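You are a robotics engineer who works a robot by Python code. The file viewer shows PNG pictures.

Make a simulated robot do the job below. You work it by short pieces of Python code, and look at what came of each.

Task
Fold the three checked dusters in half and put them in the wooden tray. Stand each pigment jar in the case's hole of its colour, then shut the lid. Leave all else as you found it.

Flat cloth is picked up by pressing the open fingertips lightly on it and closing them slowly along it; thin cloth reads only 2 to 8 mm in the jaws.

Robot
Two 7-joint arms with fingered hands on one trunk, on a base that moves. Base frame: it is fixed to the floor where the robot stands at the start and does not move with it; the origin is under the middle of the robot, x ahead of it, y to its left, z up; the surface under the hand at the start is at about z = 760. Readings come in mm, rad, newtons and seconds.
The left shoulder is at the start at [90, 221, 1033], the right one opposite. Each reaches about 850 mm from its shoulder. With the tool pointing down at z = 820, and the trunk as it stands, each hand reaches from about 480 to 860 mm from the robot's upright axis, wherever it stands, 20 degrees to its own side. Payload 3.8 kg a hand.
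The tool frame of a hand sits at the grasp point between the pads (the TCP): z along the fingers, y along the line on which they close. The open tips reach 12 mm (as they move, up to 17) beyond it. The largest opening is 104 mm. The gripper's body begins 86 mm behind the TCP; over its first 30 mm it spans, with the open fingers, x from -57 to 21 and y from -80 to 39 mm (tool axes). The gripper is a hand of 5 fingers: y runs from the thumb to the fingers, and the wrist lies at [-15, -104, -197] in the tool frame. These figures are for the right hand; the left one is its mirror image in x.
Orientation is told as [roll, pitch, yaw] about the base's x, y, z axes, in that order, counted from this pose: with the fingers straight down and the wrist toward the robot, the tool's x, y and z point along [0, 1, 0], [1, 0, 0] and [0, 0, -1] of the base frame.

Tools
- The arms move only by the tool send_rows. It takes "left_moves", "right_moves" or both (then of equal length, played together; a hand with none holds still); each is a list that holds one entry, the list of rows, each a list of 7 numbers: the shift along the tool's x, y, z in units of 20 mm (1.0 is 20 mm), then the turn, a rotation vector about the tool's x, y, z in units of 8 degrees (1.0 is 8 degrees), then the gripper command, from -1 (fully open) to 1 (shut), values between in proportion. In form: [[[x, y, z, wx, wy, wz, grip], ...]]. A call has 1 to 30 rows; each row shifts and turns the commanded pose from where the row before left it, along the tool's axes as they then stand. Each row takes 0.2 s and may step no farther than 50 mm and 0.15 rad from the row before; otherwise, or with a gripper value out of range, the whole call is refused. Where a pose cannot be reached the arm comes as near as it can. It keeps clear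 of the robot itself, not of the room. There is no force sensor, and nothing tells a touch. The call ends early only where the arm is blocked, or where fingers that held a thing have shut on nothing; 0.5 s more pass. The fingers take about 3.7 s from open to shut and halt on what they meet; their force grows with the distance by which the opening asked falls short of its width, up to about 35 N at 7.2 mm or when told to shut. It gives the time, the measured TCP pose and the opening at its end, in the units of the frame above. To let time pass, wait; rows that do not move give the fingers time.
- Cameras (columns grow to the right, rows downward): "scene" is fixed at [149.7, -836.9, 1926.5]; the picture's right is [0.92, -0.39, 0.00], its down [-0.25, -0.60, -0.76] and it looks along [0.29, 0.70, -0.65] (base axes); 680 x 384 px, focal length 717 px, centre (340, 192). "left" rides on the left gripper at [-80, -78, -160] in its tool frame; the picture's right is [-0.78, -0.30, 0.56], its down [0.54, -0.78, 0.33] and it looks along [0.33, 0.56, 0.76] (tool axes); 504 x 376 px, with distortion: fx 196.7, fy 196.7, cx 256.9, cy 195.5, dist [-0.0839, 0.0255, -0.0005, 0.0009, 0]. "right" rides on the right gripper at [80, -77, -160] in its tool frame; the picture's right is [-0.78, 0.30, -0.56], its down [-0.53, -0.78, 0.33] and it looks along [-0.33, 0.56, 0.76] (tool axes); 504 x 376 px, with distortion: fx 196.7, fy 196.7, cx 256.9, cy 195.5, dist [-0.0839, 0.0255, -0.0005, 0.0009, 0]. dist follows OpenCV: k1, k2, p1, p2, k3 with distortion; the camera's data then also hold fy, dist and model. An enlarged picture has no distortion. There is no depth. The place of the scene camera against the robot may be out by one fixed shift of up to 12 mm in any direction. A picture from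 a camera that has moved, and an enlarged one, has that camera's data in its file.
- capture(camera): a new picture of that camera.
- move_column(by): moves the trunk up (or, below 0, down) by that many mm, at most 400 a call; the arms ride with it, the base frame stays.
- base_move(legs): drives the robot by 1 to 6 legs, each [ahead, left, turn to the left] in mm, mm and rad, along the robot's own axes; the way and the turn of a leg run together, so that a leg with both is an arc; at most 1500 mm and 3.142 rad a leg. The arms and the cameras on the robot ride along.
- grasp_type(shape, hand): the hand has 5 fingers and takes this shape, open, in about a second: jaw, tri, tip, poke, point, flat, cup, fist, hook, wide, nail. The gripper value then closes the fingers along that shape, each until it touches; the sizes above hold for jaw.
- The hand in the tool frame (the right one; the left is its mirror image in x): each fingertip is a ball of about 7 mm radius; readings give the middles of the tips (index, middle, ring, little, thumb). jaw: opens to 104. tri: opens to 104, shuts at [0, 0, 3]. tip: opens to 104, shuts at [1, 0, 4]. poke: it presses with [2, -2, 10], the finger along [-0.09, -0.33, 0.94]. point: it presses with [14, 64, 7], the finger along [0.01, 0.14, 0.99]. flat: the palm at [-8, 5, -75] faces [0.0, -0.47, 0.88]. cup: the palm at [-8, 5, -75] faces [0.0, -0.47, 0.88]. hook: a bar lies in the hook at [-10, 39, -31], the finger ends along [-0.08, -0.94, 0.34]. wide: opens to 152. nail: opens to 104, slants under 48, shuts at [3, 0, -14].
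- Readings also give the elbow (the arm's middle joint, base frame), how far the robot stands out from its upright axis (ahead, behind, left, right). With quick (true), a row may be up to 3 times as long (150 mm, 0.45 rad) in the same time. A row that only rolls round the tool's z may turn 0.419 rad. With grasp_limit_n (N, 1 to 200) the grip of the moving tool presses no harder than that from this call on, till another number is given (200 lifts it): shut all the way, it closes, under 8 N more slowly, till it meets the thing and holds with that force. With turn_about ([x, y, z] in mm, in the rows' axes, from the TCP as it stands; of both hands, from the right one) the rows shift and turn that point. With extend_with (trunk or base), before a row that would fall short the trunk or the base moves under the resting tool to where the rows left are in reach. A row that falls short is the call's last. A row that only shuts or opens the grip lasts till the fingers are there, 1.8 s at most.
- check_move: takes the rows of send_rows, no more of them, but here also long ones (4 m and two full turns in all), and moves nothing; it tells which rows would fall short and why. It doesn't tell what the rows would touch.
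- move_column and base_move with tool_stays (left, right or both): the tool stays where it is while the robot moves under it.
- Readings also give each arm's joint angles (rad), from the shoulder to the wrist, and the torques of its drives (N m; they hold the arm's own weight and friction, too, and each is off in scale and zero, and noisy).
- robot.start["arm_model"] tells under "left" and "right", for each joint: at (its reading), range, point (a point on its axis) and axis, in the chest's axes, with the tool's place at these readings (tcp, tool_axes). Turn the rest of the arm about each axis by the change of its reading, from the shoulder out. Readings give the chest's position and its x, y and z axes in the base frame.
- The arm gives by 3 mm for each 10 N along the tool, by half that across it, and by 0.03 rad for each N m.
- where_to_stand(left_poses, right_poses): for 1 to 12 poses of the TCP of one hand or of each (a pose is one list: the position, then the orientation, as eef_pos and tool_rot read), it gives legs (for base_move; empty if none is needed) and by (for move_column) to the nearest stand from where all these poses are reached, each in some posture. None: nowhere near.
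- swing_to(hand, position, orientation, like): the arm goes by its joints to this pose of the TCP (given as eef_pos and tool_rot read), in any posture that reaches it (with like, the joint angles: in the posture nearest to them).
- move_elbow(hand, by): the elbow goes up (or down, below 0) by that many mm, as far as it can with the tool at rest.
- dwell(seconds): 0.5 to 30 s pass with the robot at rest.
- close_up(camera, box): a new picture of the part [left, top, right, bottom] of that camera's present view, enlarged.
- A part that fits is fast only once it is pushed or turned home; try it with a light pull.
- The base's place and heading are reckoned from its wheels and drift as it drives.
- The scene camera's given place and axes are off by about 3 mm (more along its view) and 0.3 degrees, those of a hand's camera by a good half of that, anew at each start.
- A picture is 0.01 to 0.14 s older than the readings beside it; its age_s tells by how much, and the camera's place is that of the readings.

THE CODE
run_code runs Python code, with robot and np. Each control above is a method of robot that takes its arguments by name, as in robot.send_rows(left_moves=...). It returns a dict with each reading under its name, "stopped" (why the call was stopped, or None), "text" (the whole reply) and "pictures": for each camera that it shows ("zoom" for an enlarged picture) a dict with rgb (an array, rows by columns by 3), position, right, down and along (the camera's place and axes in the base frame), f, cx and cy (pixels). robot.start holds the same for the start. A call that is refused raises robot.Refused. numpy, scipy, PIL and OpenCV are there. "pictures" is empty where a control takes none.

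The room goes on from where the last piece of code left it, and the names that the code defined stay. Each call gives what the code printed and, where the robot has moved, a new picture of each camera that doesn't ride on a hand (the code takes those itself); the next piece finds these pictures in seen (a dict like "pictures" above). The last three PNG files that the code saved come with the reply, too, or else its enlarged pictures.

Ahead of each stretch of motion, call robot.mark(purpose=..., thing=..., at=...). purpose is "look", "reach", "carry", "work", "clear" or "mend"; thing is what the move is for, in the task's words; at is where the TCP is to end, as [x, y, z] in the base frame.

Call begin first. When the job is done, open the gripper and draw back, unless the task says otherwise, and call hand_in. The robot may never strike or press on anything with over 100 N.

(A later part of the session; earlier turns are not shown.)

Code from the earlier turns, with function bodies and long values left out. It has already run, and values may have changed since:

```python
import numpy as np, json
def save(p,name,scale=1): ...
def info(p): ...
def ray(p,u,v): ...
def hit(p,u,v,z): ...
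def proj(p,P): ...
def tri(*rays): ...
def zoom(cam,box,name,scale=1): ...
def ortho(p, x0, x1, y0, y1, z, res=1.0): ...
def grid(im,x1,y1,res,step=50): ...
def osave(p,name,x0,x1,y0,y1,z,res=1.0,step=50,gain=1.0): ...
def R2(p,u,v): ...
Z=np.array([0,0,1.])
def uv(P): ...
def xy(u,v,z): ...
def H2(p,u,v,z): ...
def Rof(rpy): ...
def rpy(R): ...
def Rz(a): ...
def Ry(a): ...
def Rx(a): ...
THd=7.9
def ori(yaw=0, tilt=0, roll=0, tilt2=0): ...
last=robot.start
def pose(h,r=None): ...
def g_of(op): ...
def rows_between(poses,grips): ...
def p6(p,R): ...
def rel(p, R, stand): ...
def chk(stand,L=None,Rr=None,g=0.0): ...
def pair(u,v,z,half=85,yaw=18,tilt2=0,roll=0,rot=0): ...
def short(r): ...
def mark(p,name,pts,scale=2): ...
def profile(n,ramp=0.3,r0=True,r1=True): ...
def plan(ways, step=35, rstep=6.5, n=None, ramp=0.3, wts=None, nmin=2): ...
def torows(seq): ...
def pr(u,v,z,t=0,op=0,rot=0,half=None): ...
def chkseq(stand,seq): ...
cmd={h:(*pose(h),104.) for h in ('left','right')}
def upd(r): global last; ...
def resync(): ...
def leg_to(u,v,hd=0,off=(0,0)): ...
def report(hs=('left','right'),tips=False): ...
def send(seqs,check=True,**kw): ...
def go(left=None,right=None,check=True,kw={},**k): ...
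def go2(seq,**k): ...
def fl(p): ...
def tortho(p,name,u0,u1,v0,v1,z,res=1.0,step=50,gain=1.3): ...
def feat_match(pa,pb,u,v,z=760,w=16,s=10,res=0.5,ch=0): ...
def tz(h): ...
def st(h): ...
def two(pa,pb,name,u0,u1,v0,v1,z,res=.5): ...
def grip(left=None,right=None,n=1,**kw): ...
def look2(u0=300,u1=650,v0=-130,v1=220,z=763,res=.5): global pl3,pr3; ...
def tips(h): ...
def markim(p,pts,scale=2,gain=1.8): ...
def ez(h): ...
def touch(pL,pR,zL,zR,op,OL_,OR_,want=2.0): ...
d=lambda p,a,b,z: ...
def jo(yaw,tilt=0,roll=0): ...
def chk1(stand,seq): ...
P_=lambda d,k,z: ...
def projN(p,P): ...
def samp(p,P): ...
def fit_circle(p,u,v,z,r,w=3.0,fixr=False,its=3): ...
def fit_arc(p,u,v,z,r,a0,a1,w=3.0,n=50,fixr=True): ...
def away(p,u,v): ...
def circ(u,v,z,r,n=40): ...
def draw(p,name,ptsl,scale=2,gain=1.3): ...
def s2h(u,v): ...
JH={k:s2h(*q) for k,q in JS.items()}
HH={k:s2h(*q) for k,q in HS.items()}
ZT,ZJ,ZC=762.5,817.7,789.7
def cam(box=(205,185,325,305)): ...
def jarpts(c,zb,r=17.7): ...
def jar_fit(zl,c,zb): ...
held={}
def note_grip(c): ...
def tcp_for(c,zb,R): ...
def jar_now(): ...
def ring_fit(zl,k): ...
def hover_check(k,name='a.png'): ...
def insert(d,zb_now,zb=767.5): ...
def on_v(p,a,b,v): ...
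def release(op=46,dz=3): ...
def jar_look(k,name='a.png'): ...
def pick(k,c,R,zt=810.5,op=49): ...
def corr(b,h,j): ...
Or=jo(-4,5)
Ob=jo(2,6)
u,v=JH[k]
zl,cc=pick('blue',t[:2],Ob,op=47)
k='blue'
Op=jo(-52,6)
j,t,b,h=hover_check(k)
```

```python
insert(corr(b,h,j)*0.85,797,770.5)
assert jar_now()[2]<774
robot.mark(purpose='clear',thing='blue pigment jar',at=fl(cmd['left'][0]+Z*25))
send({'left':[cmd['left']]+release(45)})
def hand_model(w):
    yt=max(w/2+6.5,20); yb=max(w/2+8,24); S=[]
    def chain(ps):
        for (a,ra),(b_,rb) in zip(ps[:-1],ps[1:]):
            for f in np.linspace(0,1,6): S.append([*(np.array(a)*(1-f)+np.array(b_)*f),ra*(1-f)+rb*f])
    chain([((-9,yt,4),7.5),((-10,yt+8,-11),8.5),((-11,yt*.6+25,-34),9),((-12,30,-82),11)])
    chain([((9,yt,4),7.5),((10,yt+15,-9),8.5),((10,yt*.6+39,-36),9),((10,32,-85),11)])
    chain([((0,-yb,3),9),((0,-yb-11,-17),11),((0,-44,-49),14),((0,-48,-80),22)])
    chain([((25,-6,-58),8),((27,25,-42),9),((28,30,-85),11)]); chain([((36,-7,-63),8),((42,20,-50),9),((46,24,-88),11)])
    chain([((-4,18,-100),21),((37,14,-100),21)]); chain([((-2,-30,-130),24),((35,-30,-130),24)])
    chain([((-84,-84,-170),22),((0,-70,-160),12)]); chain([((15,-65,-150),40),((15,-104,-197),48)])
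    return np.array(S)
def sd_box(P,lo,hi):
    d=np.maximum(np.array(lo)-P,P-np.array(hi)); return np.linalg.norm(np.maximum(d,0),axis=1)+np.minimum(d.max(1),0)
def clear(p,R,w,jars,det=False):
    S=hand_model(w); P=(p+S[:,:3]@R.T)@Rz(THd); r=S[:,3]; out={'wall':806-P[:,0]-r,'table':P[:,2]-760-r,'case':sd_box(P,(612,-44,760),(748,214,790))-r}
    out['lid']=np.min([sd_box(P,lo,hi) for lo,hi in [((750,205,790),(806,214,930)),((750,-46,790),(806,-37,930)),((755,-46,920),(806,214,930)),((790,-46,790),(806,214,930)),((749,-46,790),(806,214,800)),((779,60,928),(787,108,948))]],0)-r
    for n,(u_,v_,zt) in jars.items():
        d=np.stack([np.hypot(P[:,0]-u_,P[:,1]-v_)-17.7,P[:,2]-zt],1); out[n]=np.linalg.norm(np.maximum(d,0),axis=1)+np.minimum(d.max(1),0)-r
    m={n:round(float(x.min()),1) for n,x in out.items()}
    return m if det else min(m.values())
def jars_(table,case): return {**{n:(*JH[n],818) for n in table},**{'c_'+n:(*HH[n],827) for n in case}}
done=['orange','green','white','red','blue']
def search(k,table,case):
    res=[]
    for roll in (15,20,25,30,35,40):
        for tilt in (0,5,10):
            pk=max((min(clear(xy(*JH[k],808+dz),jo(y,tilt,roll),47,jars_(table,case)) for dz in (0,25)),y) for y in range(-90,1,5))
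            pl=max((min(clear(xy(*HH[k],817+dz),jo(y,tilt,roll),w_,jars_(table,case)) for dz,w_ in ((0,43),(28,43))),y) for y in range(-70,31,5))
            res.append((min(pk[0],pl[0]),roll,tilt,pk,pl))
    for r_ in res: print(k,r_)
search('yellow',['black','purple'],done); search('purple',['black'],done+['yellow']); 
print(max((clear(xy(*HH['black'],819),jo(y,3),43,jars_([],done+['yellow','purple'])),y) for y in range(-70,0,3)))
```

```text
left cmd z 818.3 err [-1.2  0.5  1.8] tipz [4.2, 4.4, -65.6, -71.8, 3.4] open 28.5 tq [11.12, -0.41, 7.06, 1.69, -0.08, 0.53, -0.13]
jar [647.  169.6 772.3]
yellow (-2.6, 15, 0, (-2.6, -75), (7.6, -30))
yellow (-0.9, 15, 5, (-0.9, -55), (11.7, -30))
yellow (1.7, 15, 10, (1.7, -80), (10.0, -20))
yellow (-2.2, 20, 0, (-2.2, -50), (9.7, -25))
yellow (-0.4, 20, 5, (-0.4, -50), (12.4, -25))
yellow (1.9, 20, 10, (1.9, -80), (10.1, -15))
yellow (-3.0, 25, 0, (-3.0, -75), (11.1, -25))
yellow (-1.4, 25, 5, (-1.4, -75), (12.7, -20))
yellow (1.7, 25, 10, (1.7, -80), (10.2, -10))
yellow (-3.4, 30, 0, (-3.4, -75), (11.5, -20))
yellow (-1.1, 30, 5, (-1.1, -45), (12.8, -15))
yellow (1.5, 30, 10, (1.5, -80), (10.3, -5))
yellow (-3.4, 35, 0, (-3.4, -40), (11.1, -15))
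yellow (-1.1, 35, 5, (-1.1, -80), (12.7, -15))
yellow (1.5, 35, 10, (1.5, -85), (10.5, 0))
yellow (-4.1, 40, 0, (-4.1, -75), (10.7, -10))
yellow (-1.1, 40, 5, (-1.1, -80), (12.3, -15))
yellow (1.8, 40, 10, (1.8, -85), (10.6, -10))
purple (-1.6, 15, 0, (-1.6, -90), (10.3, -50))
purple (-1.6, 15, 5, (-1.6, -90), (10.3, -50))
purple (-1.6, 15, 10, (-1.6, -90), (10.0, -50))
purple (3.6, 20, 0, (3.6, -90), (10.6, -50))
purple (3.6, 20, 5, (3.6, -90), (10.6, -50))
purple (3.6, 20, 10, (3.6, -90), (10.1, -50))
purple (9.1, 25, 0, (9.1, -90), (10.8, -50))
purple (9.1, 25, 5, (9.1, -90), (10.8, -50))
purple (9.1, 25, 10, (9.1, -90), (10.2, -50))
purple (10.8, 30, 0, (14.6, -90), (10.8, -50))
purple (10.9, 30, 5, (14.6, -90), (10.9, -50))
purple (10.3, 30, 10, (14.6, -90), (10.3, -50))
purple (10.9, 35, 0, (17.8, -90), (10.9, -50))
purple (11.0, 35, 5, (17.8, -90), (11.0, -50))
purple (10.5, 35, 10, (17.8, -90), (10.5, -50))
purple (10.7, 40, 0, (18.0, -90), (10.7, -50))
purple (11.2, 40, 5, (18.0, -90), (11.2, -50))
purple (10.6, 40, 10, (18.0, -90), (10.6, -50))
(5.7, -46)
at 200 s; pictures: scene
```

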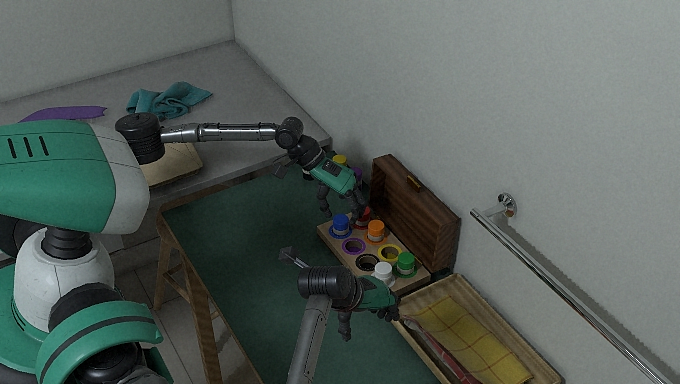

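```python
def search(k,table,case,w=46):
    for roll in (25,30,35,40):
        for tilt in (-8,0,8):
            pks=[(min(clear(xy(*JH[k],809+dz),jo(y,tilt,roll),w,jars_(table,case)) for dz in (0,25)),y) for y in range(-135,1,5)]
            pk=max(pks); pk2=max(q for q in pks if q[1]>=-90)
            pl=max((min(clear(xy(*HH[k],818+dz),jo(y,tilt,roll),w_,jars_(table,case)) for dz,w_ in ((0,43),(28,43))),y) for y in range(-70,31,5))
            print(k,roll,tilt,pk,pk2,pl)
print('A yellow first'); search('yellow',['black','purple'],done)
print('B purple first'); search('purple',['black','yellow'],done); search('yellow',['black'],done+['purple'])
```

```text
A yellow first
yellow 25 -8 (6.2, -125) (-6.2, -50) (4.7, -30)
yellow 25 0 (2.8, -115) (-2.2, -75) (11.6, -25)
yellow 25 8 (2.9, -110) (1.7, -80) (12.2, -20)
yellow 30 -8 (9.8, -125) (-6.6, -70) (7.1, -25)
yellow 30 0 (6.9, -120) (-2.5, -75) (12.0, -20)
yellow 30 8 (5.7, -115) (1.6, -80) (12.3, -15)
yellow 35 -8 (11.2, -130) (-6.3, -40) (8.0, -20)
yellow 35 0 (10.5, -125) (-2.8, -75) (12.1, -15)
yellow 35 8 (8.6, -120) (1.5, -80) (12.5, -10)
yellow 40 -8 (11.1, -130) (-6.8, -70) (7.0, -15)
yellow 40 0 (11.1, -130) (-3.1, -75) (11.7, -15)
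yellow 40 8 (11.3, -125) (1.4, -80) (12.6, -10)
B purple first
purple 25 -8 (7.5, -120) (2.1, -75) (9.2, -50)
purple 25 0 (2.2, -65) (2.2, -65) (10.8, -50)
purple 25 8 (3.0, -65) (3.0, -65) (10.8, -50)
purple 30 -8 (6.9, -125) (4.2, -70) (8.7, -50)
purple 30 0 (3.9, -65) (3.9, -65) (10.8, -50)
purple 30 8 (4.2, -65) (4.2, -65) (10.9, -50)
purple 35 -8 (6.8, -125) (4.4, -70) (8.2, -45)
purple 35 0 (4.9, -65) (4.9, -65) (10.9, -50)
purple 35 8 (5.1, -65) (5.1, -65) (11.1, -50)
purple 40 -8 (5.5, -125) (5.4, -65) (7.8, -45)
purple 40 0 (6.0, -65) (6.0, -65) (11.1, -50)
purple 40 8 (5.7, -65) (5.7, -65) (11.3, -50)
yellow 25 -8 (23.2, -105) (15.5, -90) (4.7, -30)
yellow 25 0 (21.3, -105) (15.5, -90) (11.6, -25)
yellow 25 8 (19.0, -105) (15.5, -90) (12.2, -20)
yellow 30 -8 (25.6, -100) (21.1, -90) (7.1, -25)
yellow 30 0 (24.7, -100) (21.1, -90) (12.0, -20)
yellow 30 8 (23.2, -100) (21.1, -90) (12.3, -15)
yellow 35 -8 (26.9, -95) (24.3, -90) (8.0, -20)
yellow 35 0 (25.4, -100) (21.8, -90) (12.1, -15)
yellow 35 8 (25.5, -100) (18.4, -90) (12.5, -10)
yellow 40 -8 (25.2, -100) (22.1, -90) (7.0, -15)
yellow 40 0 (24.7, -100) (18.4, -90) (11.7, -15)
yellow 40 8 (22.7, -105) (14.7, -90) (12.6, -10)
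at 200 s; pictures: none, as the robot has not moved
```

```python
def path_clear(seq,jars,holding=False):
    worst=(99,None)
    for i,(p,R,w) in enumerate(seq):
        m=clear(p,R,30 if holding else w,jars,True); n=min(m,key=m.get)
        if m[n]<worst[0]: worst=(m[n],n,i)
        if holding:
            c=uv(p+R@held['b'])
            for n,(u_,v_,zt) in jars.items():
                d=max(np.hypot(c[0]-u_,c[1]-v_)-35.4,c[2]-2.5-zt)
                if d<worst[0]: worst=(round(d,1),'jar-'+n,i)
    return worst
def gol(ways,jars,holding=False,need=4,**k):
    s=plan({'left':[cmd['left']]+ways},**k); w=path_clear(s['left'][1:],jars,holding); print('rows',len(s['left'])-1,'clear',w)
    assert w[0]>=need
    ok=send(s); assert ok
k='purple'; Oq=jo(-65,5,35); u,v=JH[k]; v+=1.3
def tcp_jar(c,z,R,yaw): return xy(c[0],c[1],z)-Rz(THd+yaw)@np.array([0,2.0,0])
robot.mark(purpose='reach',thing='purple pigment jar',at=fl(xy(u,v,806)))
gol([(xy(650,178,858),jo(-53,6,3),46),(xy(680,250,866),jo(-60,5,20),46),(xy(745,v,856),jo(-65,5,34),46),(tcp_jar((u,v),842,Oq,-65),Oq,46)],jars_(['black','yellow','purple'],done),step=26); report(('left',),True)
t,b=jar_look(k)
zs=zoom('scene',[280,100,420,230],'b.png',2)
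```

```text
rows 11 clear (6.7, 'c_blue', 0)
left uv [768.3 309.2 841.4] err [-0.9  0.8 -0.6] rot err deg [-0.  -0.1  0.1] open 45.9 q [1.64, 0.69, -1.28, 1.08, 1.56, -0.72, -1.06]
   tips [[-8.3, 29.7, 4.0], [9.5, 29.9, 4.0], [25.3, -7.0, -55.0], [36.8, -8.2, -61.6], [0.0, -30.8, 2.8]] 
   tq [12.75, -0.12, 7.4, 2.67, 0.18, 0.95, -0.06]
purple top [768.9 311.6  17.7  50. ] bottom [770.2 311.5  16.7  44. ] nominal [771.  307.9]
at 202 s; pictures: scene, a.png, b.png
```

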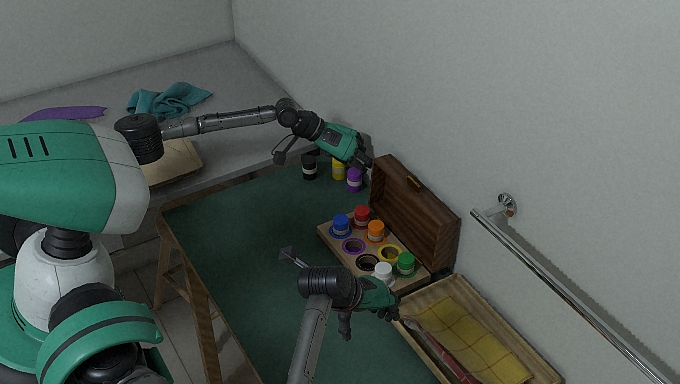

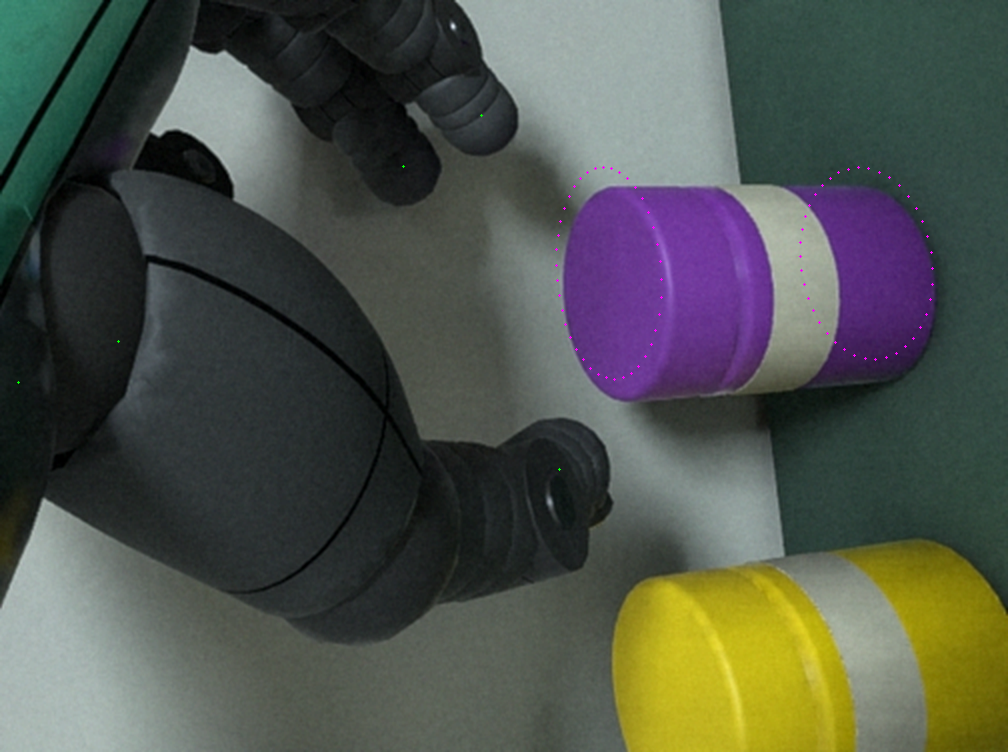

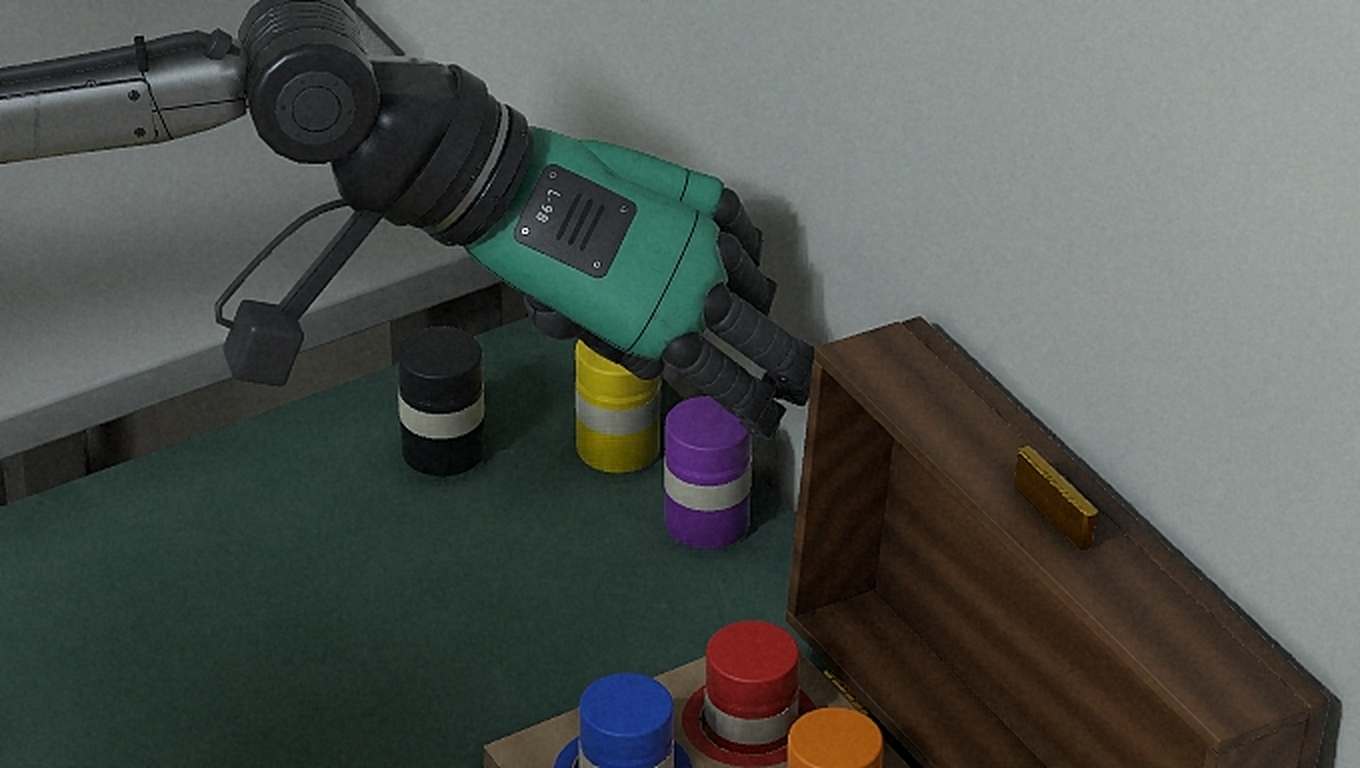

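```python
c=np.array([770.0,311.5]); q=uv(tcp_jar(c,806,Oq,-65))
p=pose('left')[0]; e=uv(p)-uv(cmd['left'][0])
go(left=[(xy(q[0]-e[0],q[1]-e[1],830),Oq,46),(xy(q[0]-e[0],q[1]-e[1],806.5),Oq,46)],n=5); st('left')
grip(left=0,grasp_limit_n=12); report(('left',),True)
zl=cam(); t,b=jar_fit(zl,c,ZT); print(t,b); draw(zl,'a.png',[(jarpts(c,ZT),(255,0,255)),(tips('left'),(0,255,0))])
note_grip(c)
zs=zoom('scene',[280,100,420,230],'b.png',2)
```

```text
rows 5 t 203.6
left cmd z 806.5 err [-0.7  0.7 -0.1] tipz [4.0, 4.0, -55.0, -61.6, 2.8] open 45.9 tq [13.05, 0.34, 7.28, 2.49, 0.18, 0.9, -0.06]
t 205.3
left uv [768.3 310.3 806.7] err [-0.7  0.5  0.2] rot err deg [-0.   0.   0.1] open 30.0 q [1.57, 0.68, -1.27, 1.05, 1.56, -0.66, -1.1]
   tips [[-8.4, 22.6, 4.5], [8.4, 22.2, 4.2], [24.8, -8.4, -60.5], [36.0, -6.4, -67.7], [0.3, -22.8, 2.8]] 
   tq [13.05, 0.58, 7.14, 3.0, 0.13, 0.73, -0.03]
[768.5 310.4  17.7  26. ] [770.9 311.2  16.7  46. ]
at 205 s; pictures: scene, a.png, b.png
```

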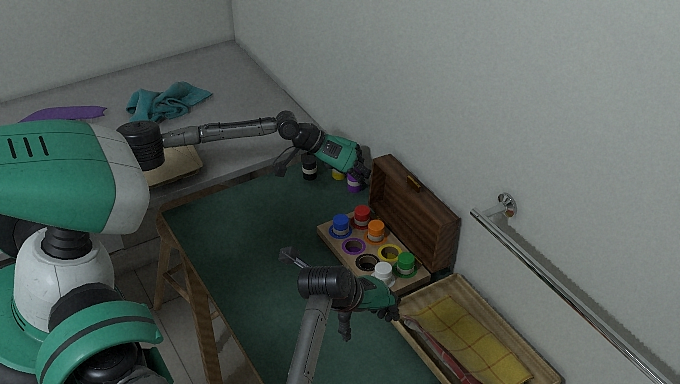

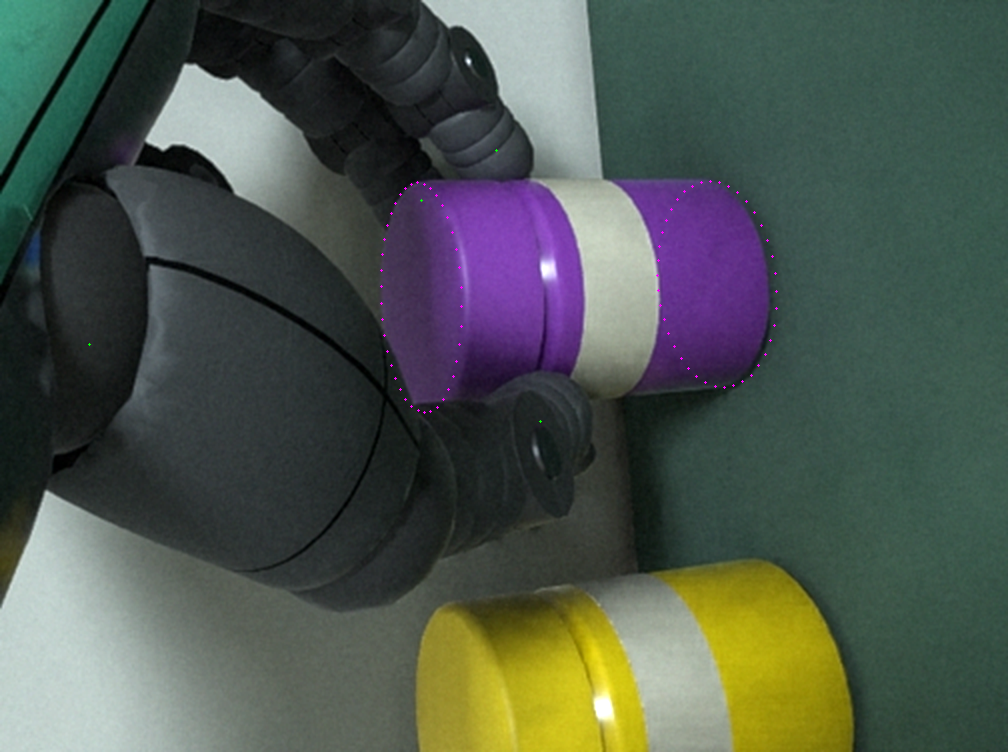

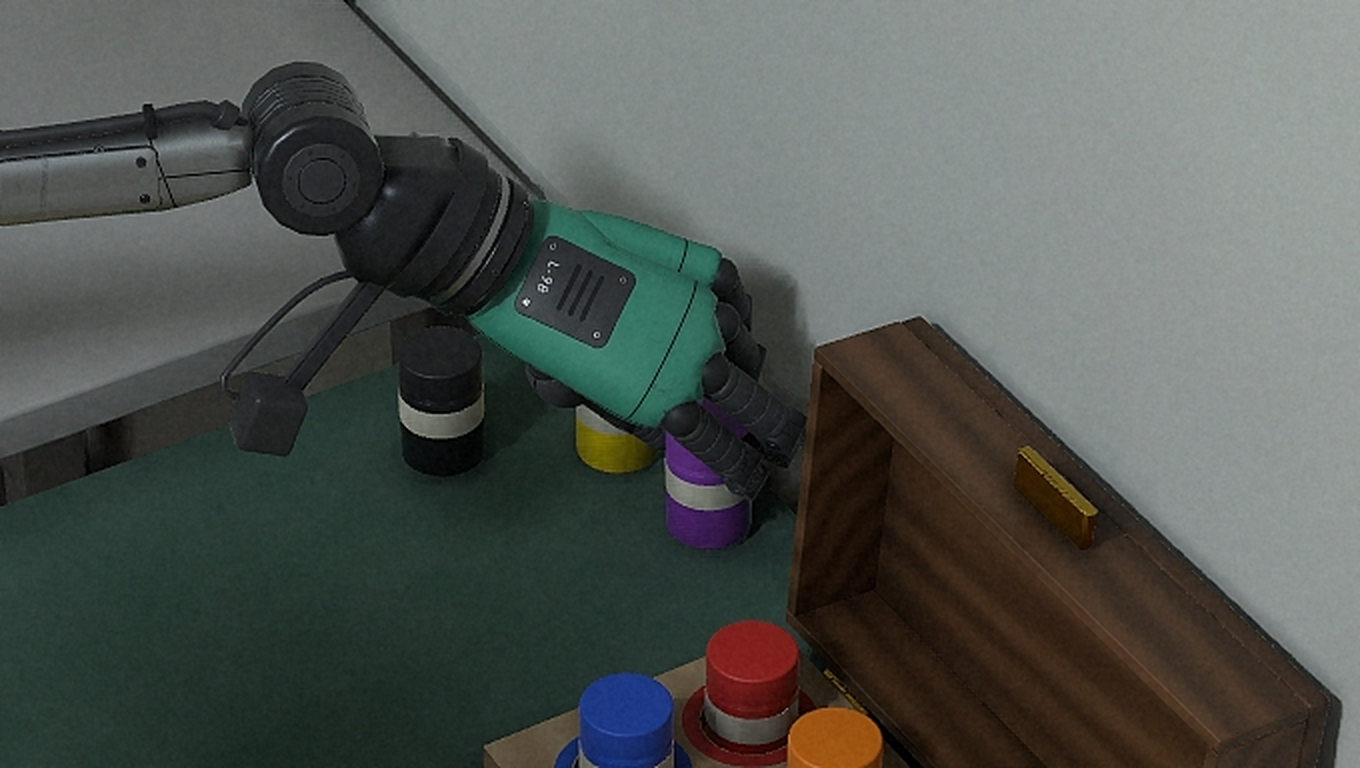

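```python
k='purple'; Op=jo(-50,5,35); cc=c
robot.mark(purpose='carry',thing='purple pigment jar',at=fl(tcp_for(HH[k],771,Op)))
gol([(tcp_for(cc+[-4,-1],788,Oq),Oq,0),(tcp_for((715,285),830,jo(-62,5,35)),jo(-62,5,35),0),(tcp_for((655,190),842,jo(-54,5,35)),jo(-54,5,35),0),(tcp_for(HH[k]+[-1,8],834,Op),Op,0),(tcp_for(HH[k],812,Op),Op,0),(tcp_for(HH[k],797,Op),Op,0)],jars_(['black','yellow'],done),True,step=26); report(('left',))
j,t,b,h=hover_check(k)
zs=zoom('scene',[310,190,410,280],'b.png',2)
```

```text
rows 16 clear (np.float64(8.3), 'jar-c_blue', 11)
left uv [645.6 112.  840.7] err [-0.6  0.4 -0.5] rot err deg [-0.1  0.  -0. ] open 29.6 q [1.67, 0.55, -1.45, 1.71, 0.64, -1.07, 0.28]
jar by pose [647.  113.5 796.5] top [645.  112.   17.7  21. ] bottom [647.4 113.6  16.7  50. ] hole [648.3 112.9  26.9  80. ] nominal [647.5 113.2]
at 209 s; pictures: scene, a.png, b.png
```

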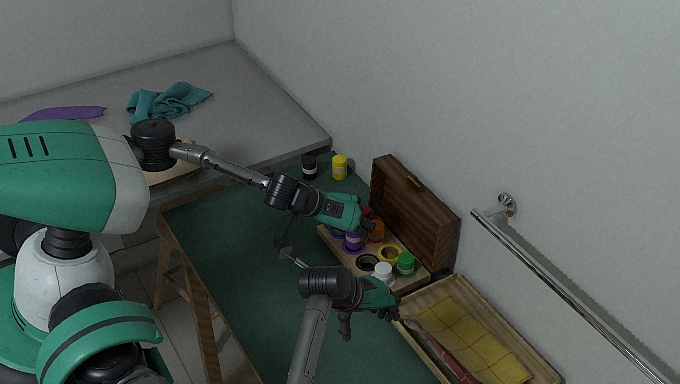

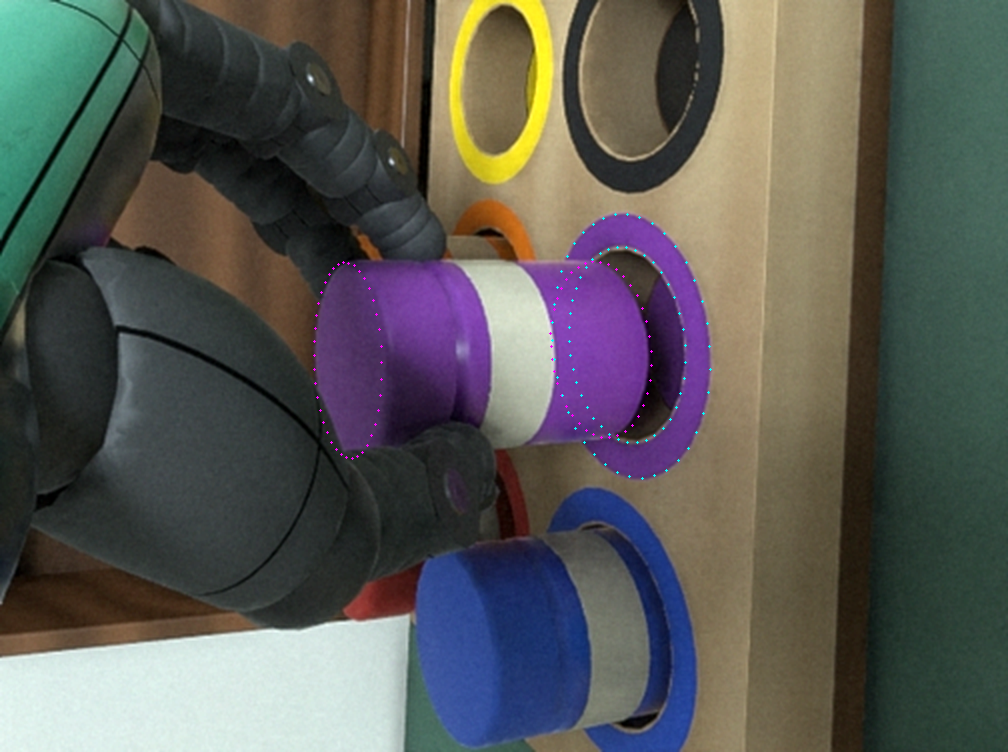

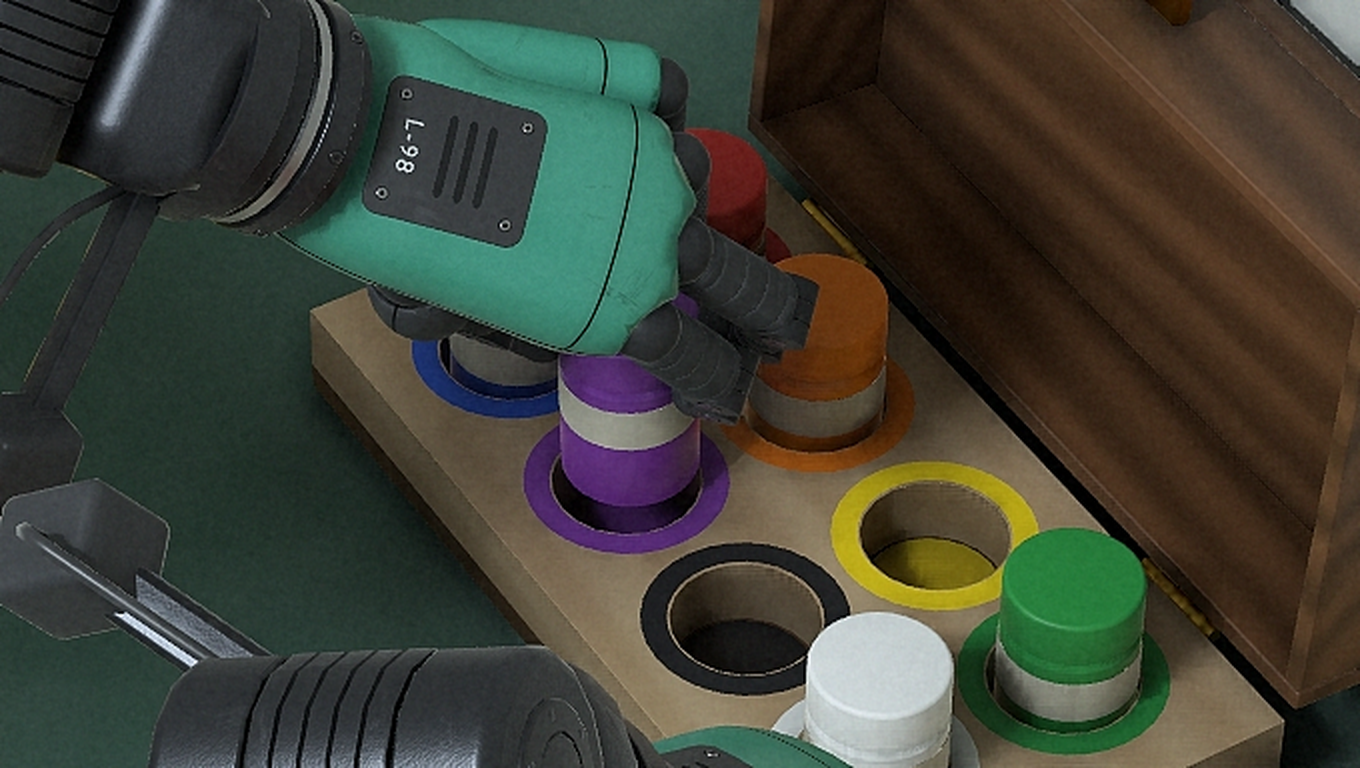

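```python
insert(np.array([-0.3,-0.7]),797,771)
assert jar_now()[2]<775
robot.mark(purpose='clear',thing='purple pigment jar',at=fl(cmd['left'][0]+Z*25))
send({'left':[cmd['left']]+release(44)}); done.append('purple')
k='yellow'; Oq=jo(-72,5,33); u,v=JH[k]; u-=0.7; v+=3.3
print(clear(tcp_jar((u,v),806,Oq,-72),Oq,47,jars_(['black'],done),True))
robot.mark(purpose='reach',thing='yellow pigment jar',at=fl(xy(u,v,806)))
p=cmd['left'][0]
gol([(p+xy(0,3,24),Op,46),(xy(665,220,868),jo(-58,5,34),47),(xy(740,v-15,858),jo(-70,5,33),47),(tcp_jar((u,v),842,Oq,-72),Oq,47)],jars_(['black','yellow'],done),step=30,need=3); report(('left',),True)
t,b=jar_look(k)
zs=zoom('scene',[280,100,420,260],'b.png',2)
```

```text
left cmd z 815.2 err [-0.3  0.9  0.3] tipz [3.7, 4.2, -66.2, -70.3, 2.8] open 29.6 tq [10.57, -1.5, 7.51, 2.22, -0.38, 0.34, 0.0]
jar [647.  113.3 771.3]
{'wall': 18.1, 'table': 31.7, 'case': 110.2, 'lid': 95.4, 'black': 6.5, 'c_orange': 189.0, 'c_green': 301.7, 'c_white': 316.3, 'c_red': 133.5, 'c_blue': 152.8, 'c_purple': 205.7}
rows 14 clear (5.4, 'c_purple', 0)
left uv [760.9 373.6 841.2] err [-1.1  0.6 -0.8] rot err deg [-0.1 -0.1 -0. ] open 47.0 q [1.62, 0.71, -1.18, 0.87, 1.85, -0.9, -1.5]
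   tips [[-8.9, 29.7, 4.4], [9.1, 30.4, 4.1], [24.9, -7.1, -56.3], [37.0, -8.2, -61.9], [-0.3, -31.9, 3.4]] 
   tq [12.82, 1.34, 6.3, 3.53, 0.31, 0.71, 0.01]
yellow top [762.7 374.   17.7  50. ] bottom [763.6 373.4  16.7  39. ] nominal [764.5 370.3]
at 216 s; pictures: scene, a.png, b.png
```

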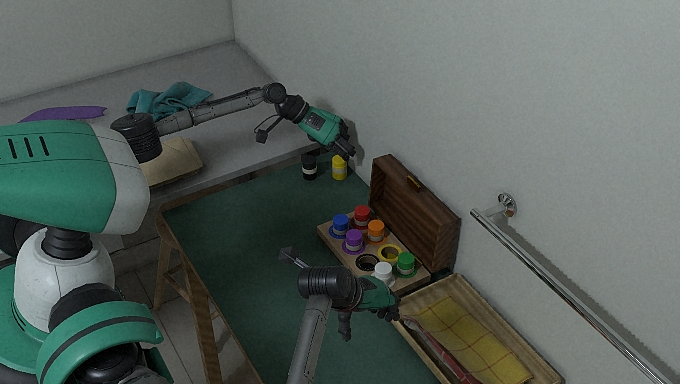

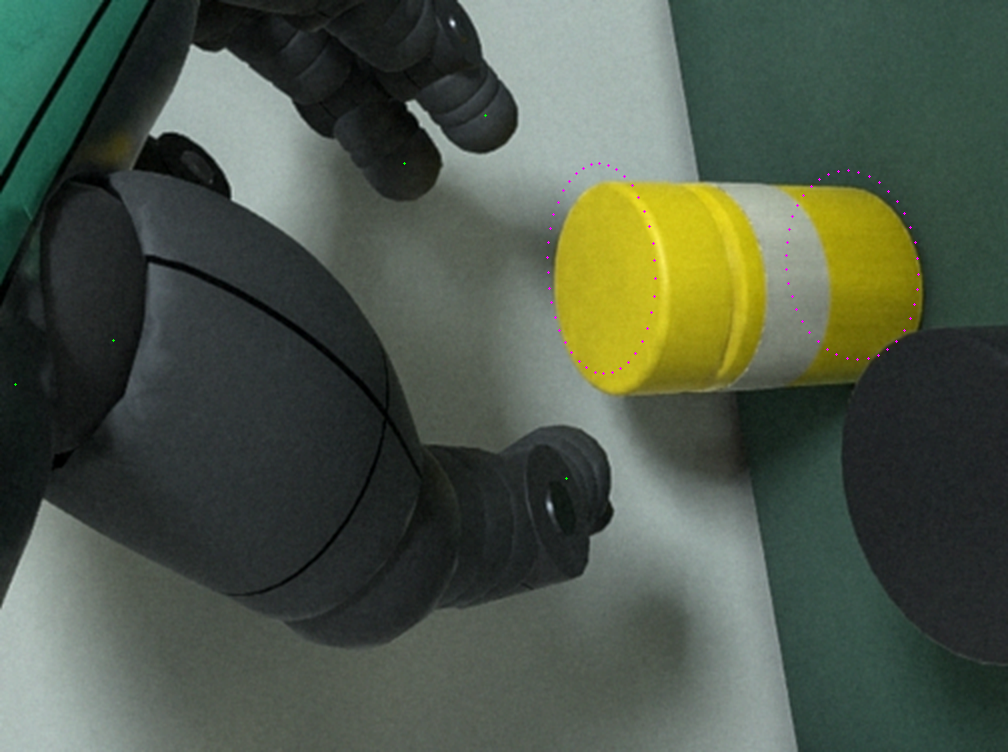

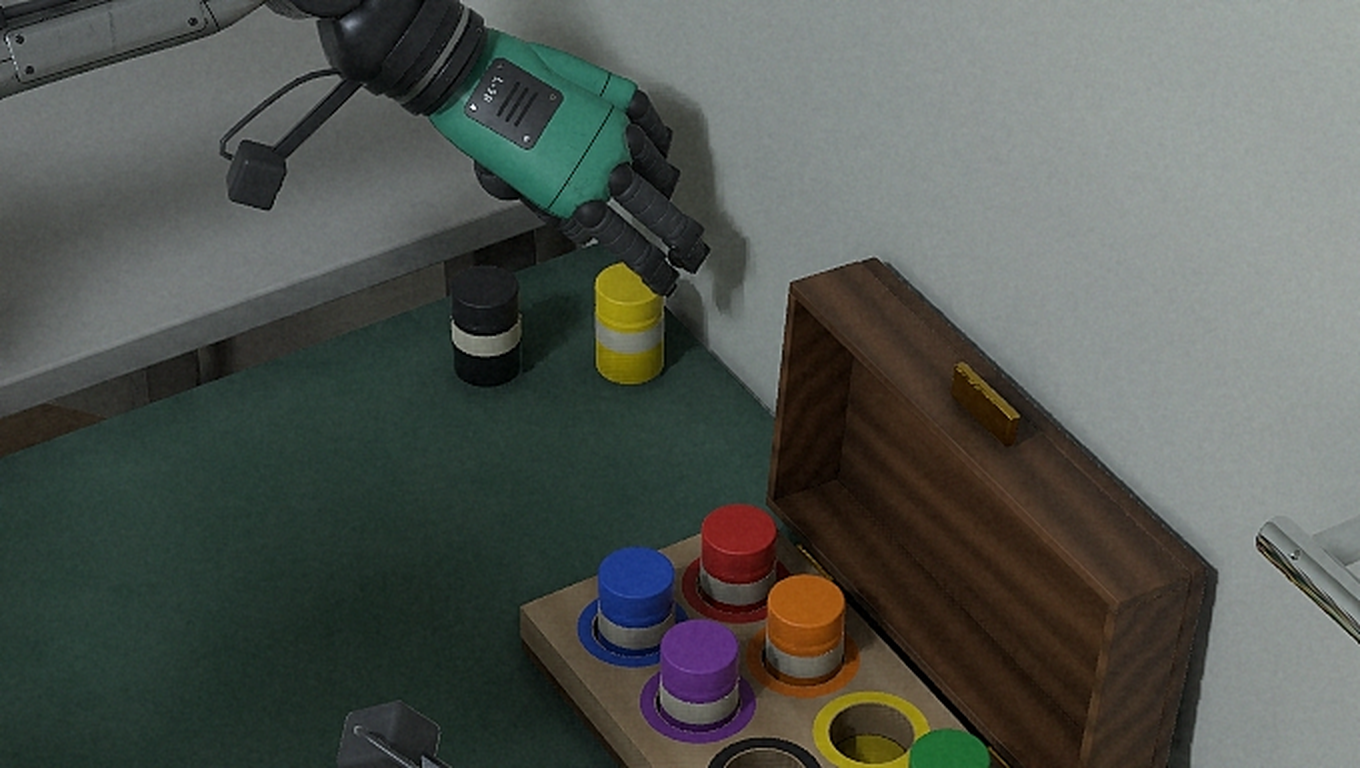

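```python
c=np.array([763.5,373.7]); Oq=jo(-73,5,30); q=uv(tcp_jar(c,806,Oq,-73)); print(clear(xy(q[0],q[1],806.5),Oq,46,jars_(['black'],done),True))
p=pose('left')[0]; e=uv(p)-uv(cmd['left'][0])
go(left=[(xy(q[0]-e[0],q[1]-e[1],828),Oq,46),(xy(q[0]-e[0],q[1]-e[1],806.8),Oq,46)],n=5); st('left')
grip(left=0,grasp_limit_n=12); report(('left',),True)
assert 24<last['left_opening']<36
zl=cam(); t,b=jar_fit(zl,c,ZT); print(t,b); draw(zl,'c.png',[(jarpts(c,ZT),(255,0,255)),(tips('left'),(0,255,0))])
note_grip(c); cc=c
k='yellow'; Op=jo(-20,5,30)
robot.mark(purpose='carry',thing='yellow pigment jar',at=fl(tcp_for(HH[k],771,Op)))
gol([(tcp_for(cc+[-2,-4],790,Oq),Oq,0),(tcp_for((725,320),834,jo(-66,5,30)),jo(-66,5,30),0),(tcp_for((660,180),842,jo(-45,5,30)),jo(-45,5,30),0),(tcp_for((655,75),840,jo(-26,5,30)),jo(-26,5,30),0),(tcp_for((678,56),819,jo(-21,5,30)),jo(-21,5,30),0),(tcp_for(HH[k]+[-3,0],805,Op),Op,0),(tcp_for(HH[k],797,Op),Op,0)],jars_(['black'],done),True,step=28); report(('left',))
j,t,b,h=hover_check(k)
zs=zoom('scene',[335,190,435,280],'b.png',2)
```

```text
{'wall': 19.0, 'table': 32.2, 'case': 112.0, 'lid': 96.4, 'black': 8.7, 'c_orange': 190.1, 'c_green': 302.8, 'c_white': 318.1, 'c_red': 134.7, 'c_blue': 155.6, 'c_purple': 208.1}
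rows 5 t 217.1
left cmd z 806.8 err [-0.7  1.2 -0.9] tipz [4.4, 2.9, -56.3, -61.9, 3.4] open 46.6 tq [13.61, 0.82, 6.01, 3.86, 0.44, 0.6, -0.06]
t 218.8
left uv [761.7 373.9 807. ] err [-0.9  1.4  0.2] rot err deg [ 0.2  0.2 -0.1] open 28.9 q [1.59, 0.64, -1.14, 0.73, 1.88, -0.94, -1.6]
   tips [[-9.1, 20.2, 3.6], [9.6, 20.6, 4.1], [25.8, -6.6, -59.2], [36.3, -7.8, -65.9], [0.6, -24.5, 2.7]] 
   tq [13.3, 0.86, 5.43, 3.58, 0.36, 0.44, 0.02]
[762.6 375.7  17.7  26. ] [763.6 375.3  16.7  33. ]
rows 21 clear (np.float64(10.5), 'jar-c_purple', 15)
left uv [703.9  54.4 840.3] err [-0.6  0.8 -1.2] rot err deg [0.1 0.2 0.2] open 27.8 q [1.79, 0.03, -1.55, 1.04, 0.65, -1.28, 0.64]
jar by pose [705.1  55.7 795.8] top [702.9  55.   17.7  22. ] bottom [703.4  56.7  16.7  48. ] hole [705.9  54.3  26.9  76. ] nominal [705.7  54.8]
at 224 s; pictures: scene, c.png, a.png, b.png
```

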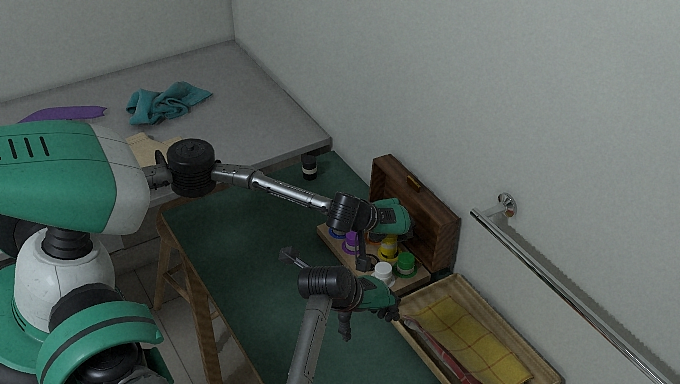

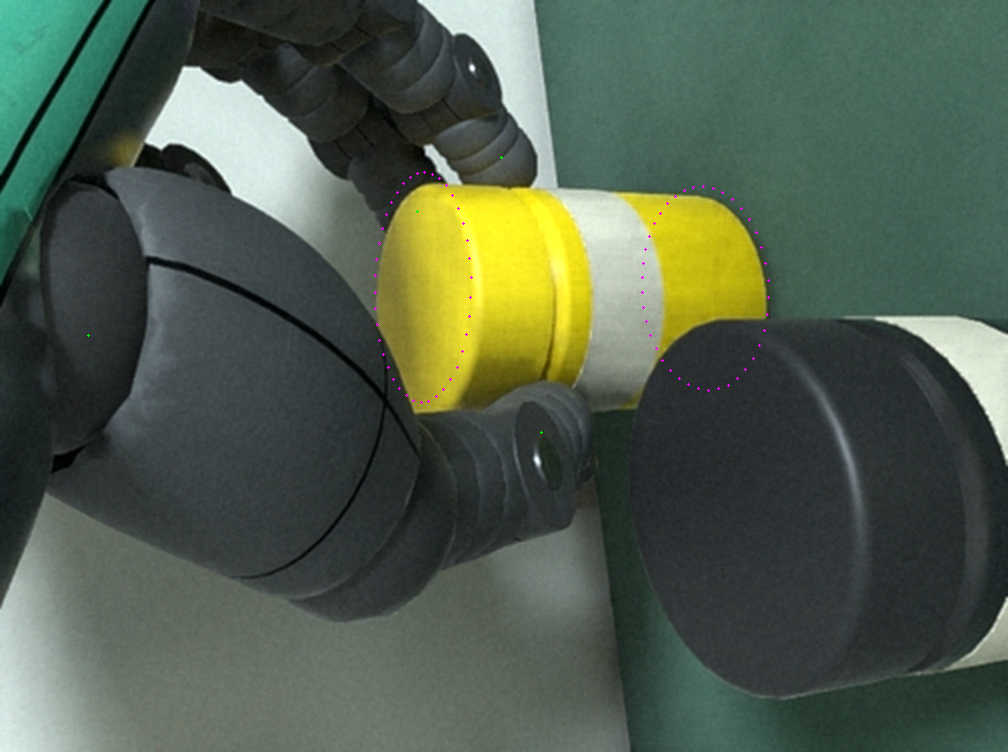

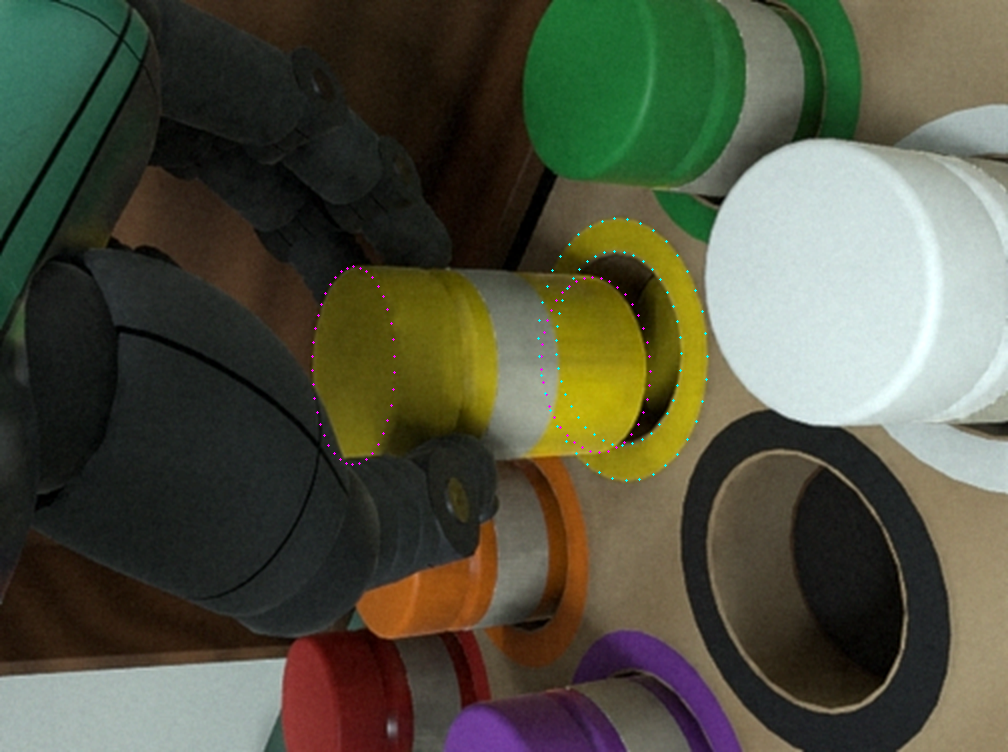

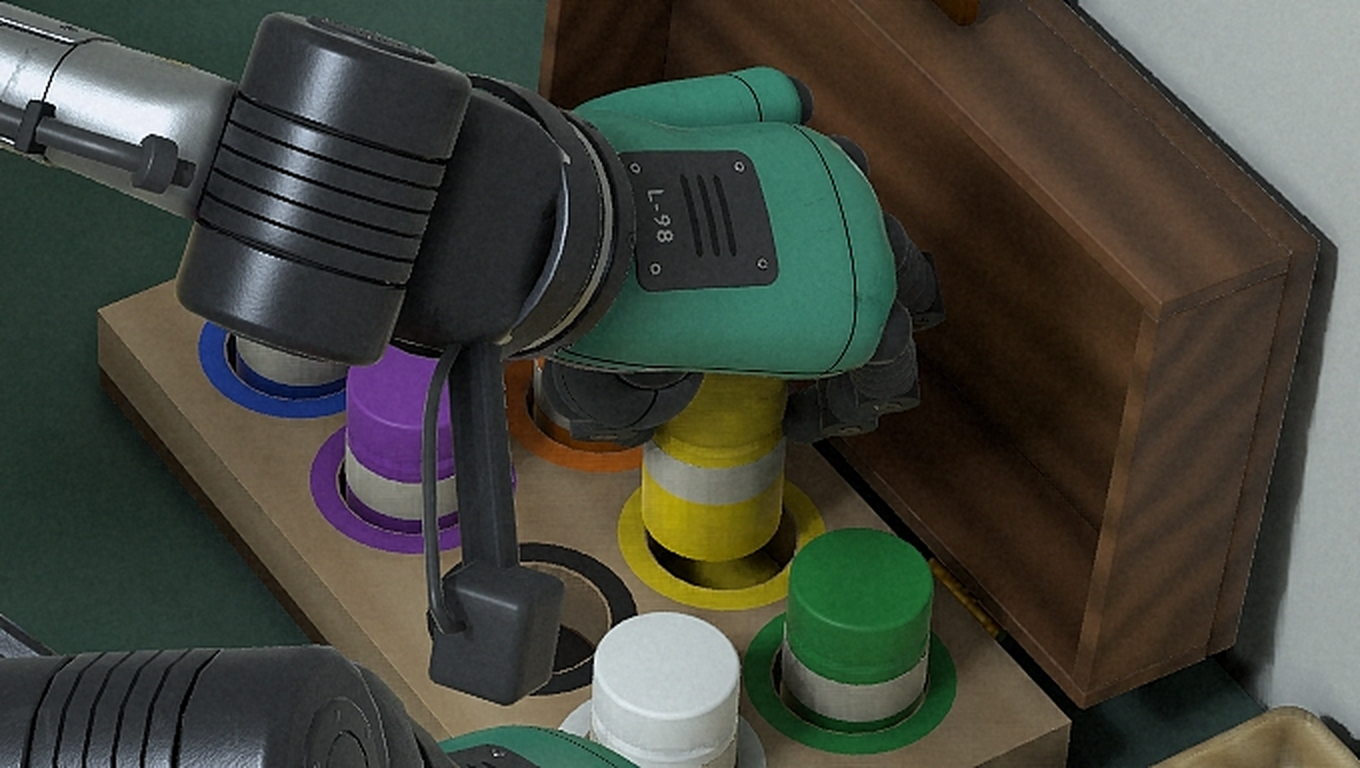

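```python
insert(np.array([2.2,-2.0]),797,771.8)
assert jar_now()[2]<775
robot.mark(purpose='clear',thing='yellow pigment jar',at=fl(cmd['left'][0]+Z*25))
send({'left':[cmd['left']]+release(44)}); done.append('yellow')
k='black'; Ok=jo(-40,3); u,v=JH[k]; v+=1.8
robot.mark(purpose='reach',thing='black pigment jar',at=fl(xy(u,v,810)))
p=cmd['left'][0]
gol([(p+xy(-5,2,20),Op,45),(xy(668,130,866),jo(-26,4,22),48),(xy(685,v-45,860),jo(-38,3,3),50),(xy(u,v,842),Ok,50)],jars_(['black'],done),step=32,need=3); report(('left',))
t,b=jar_look(k)
zs=zoom('scene',[290,150,450,300],'b.png',2)
```

```text
left cmd z 816.3 err [-0.5  0.9 -1. ] tipz [4.3, 4.0, -65.1, -70.7, 2.7] open 27.8 tq [13.38, -1.83, 6.31, 1.71, -0.73, 0.19, -0.04]
jar [707.5  53.8 770.8]
rows 16 clear (5.1, 'c_yellow', 0)
left uv [697.1 409.1 842.1] err [-1.6 -0.   0.1] rot err deg [ 0.1 -0.2  0.1] open 48.8 q [1.66, 0.8, -1.17, 0.91, 1.74, -1.14, -0.71]
black top [697.  409.5  17.7  49. ] bottom [696.9 409.7  16.7  47. ] nominal [698.7 407.3]
at 231 s; pictures: scene, a.png, b.png
```

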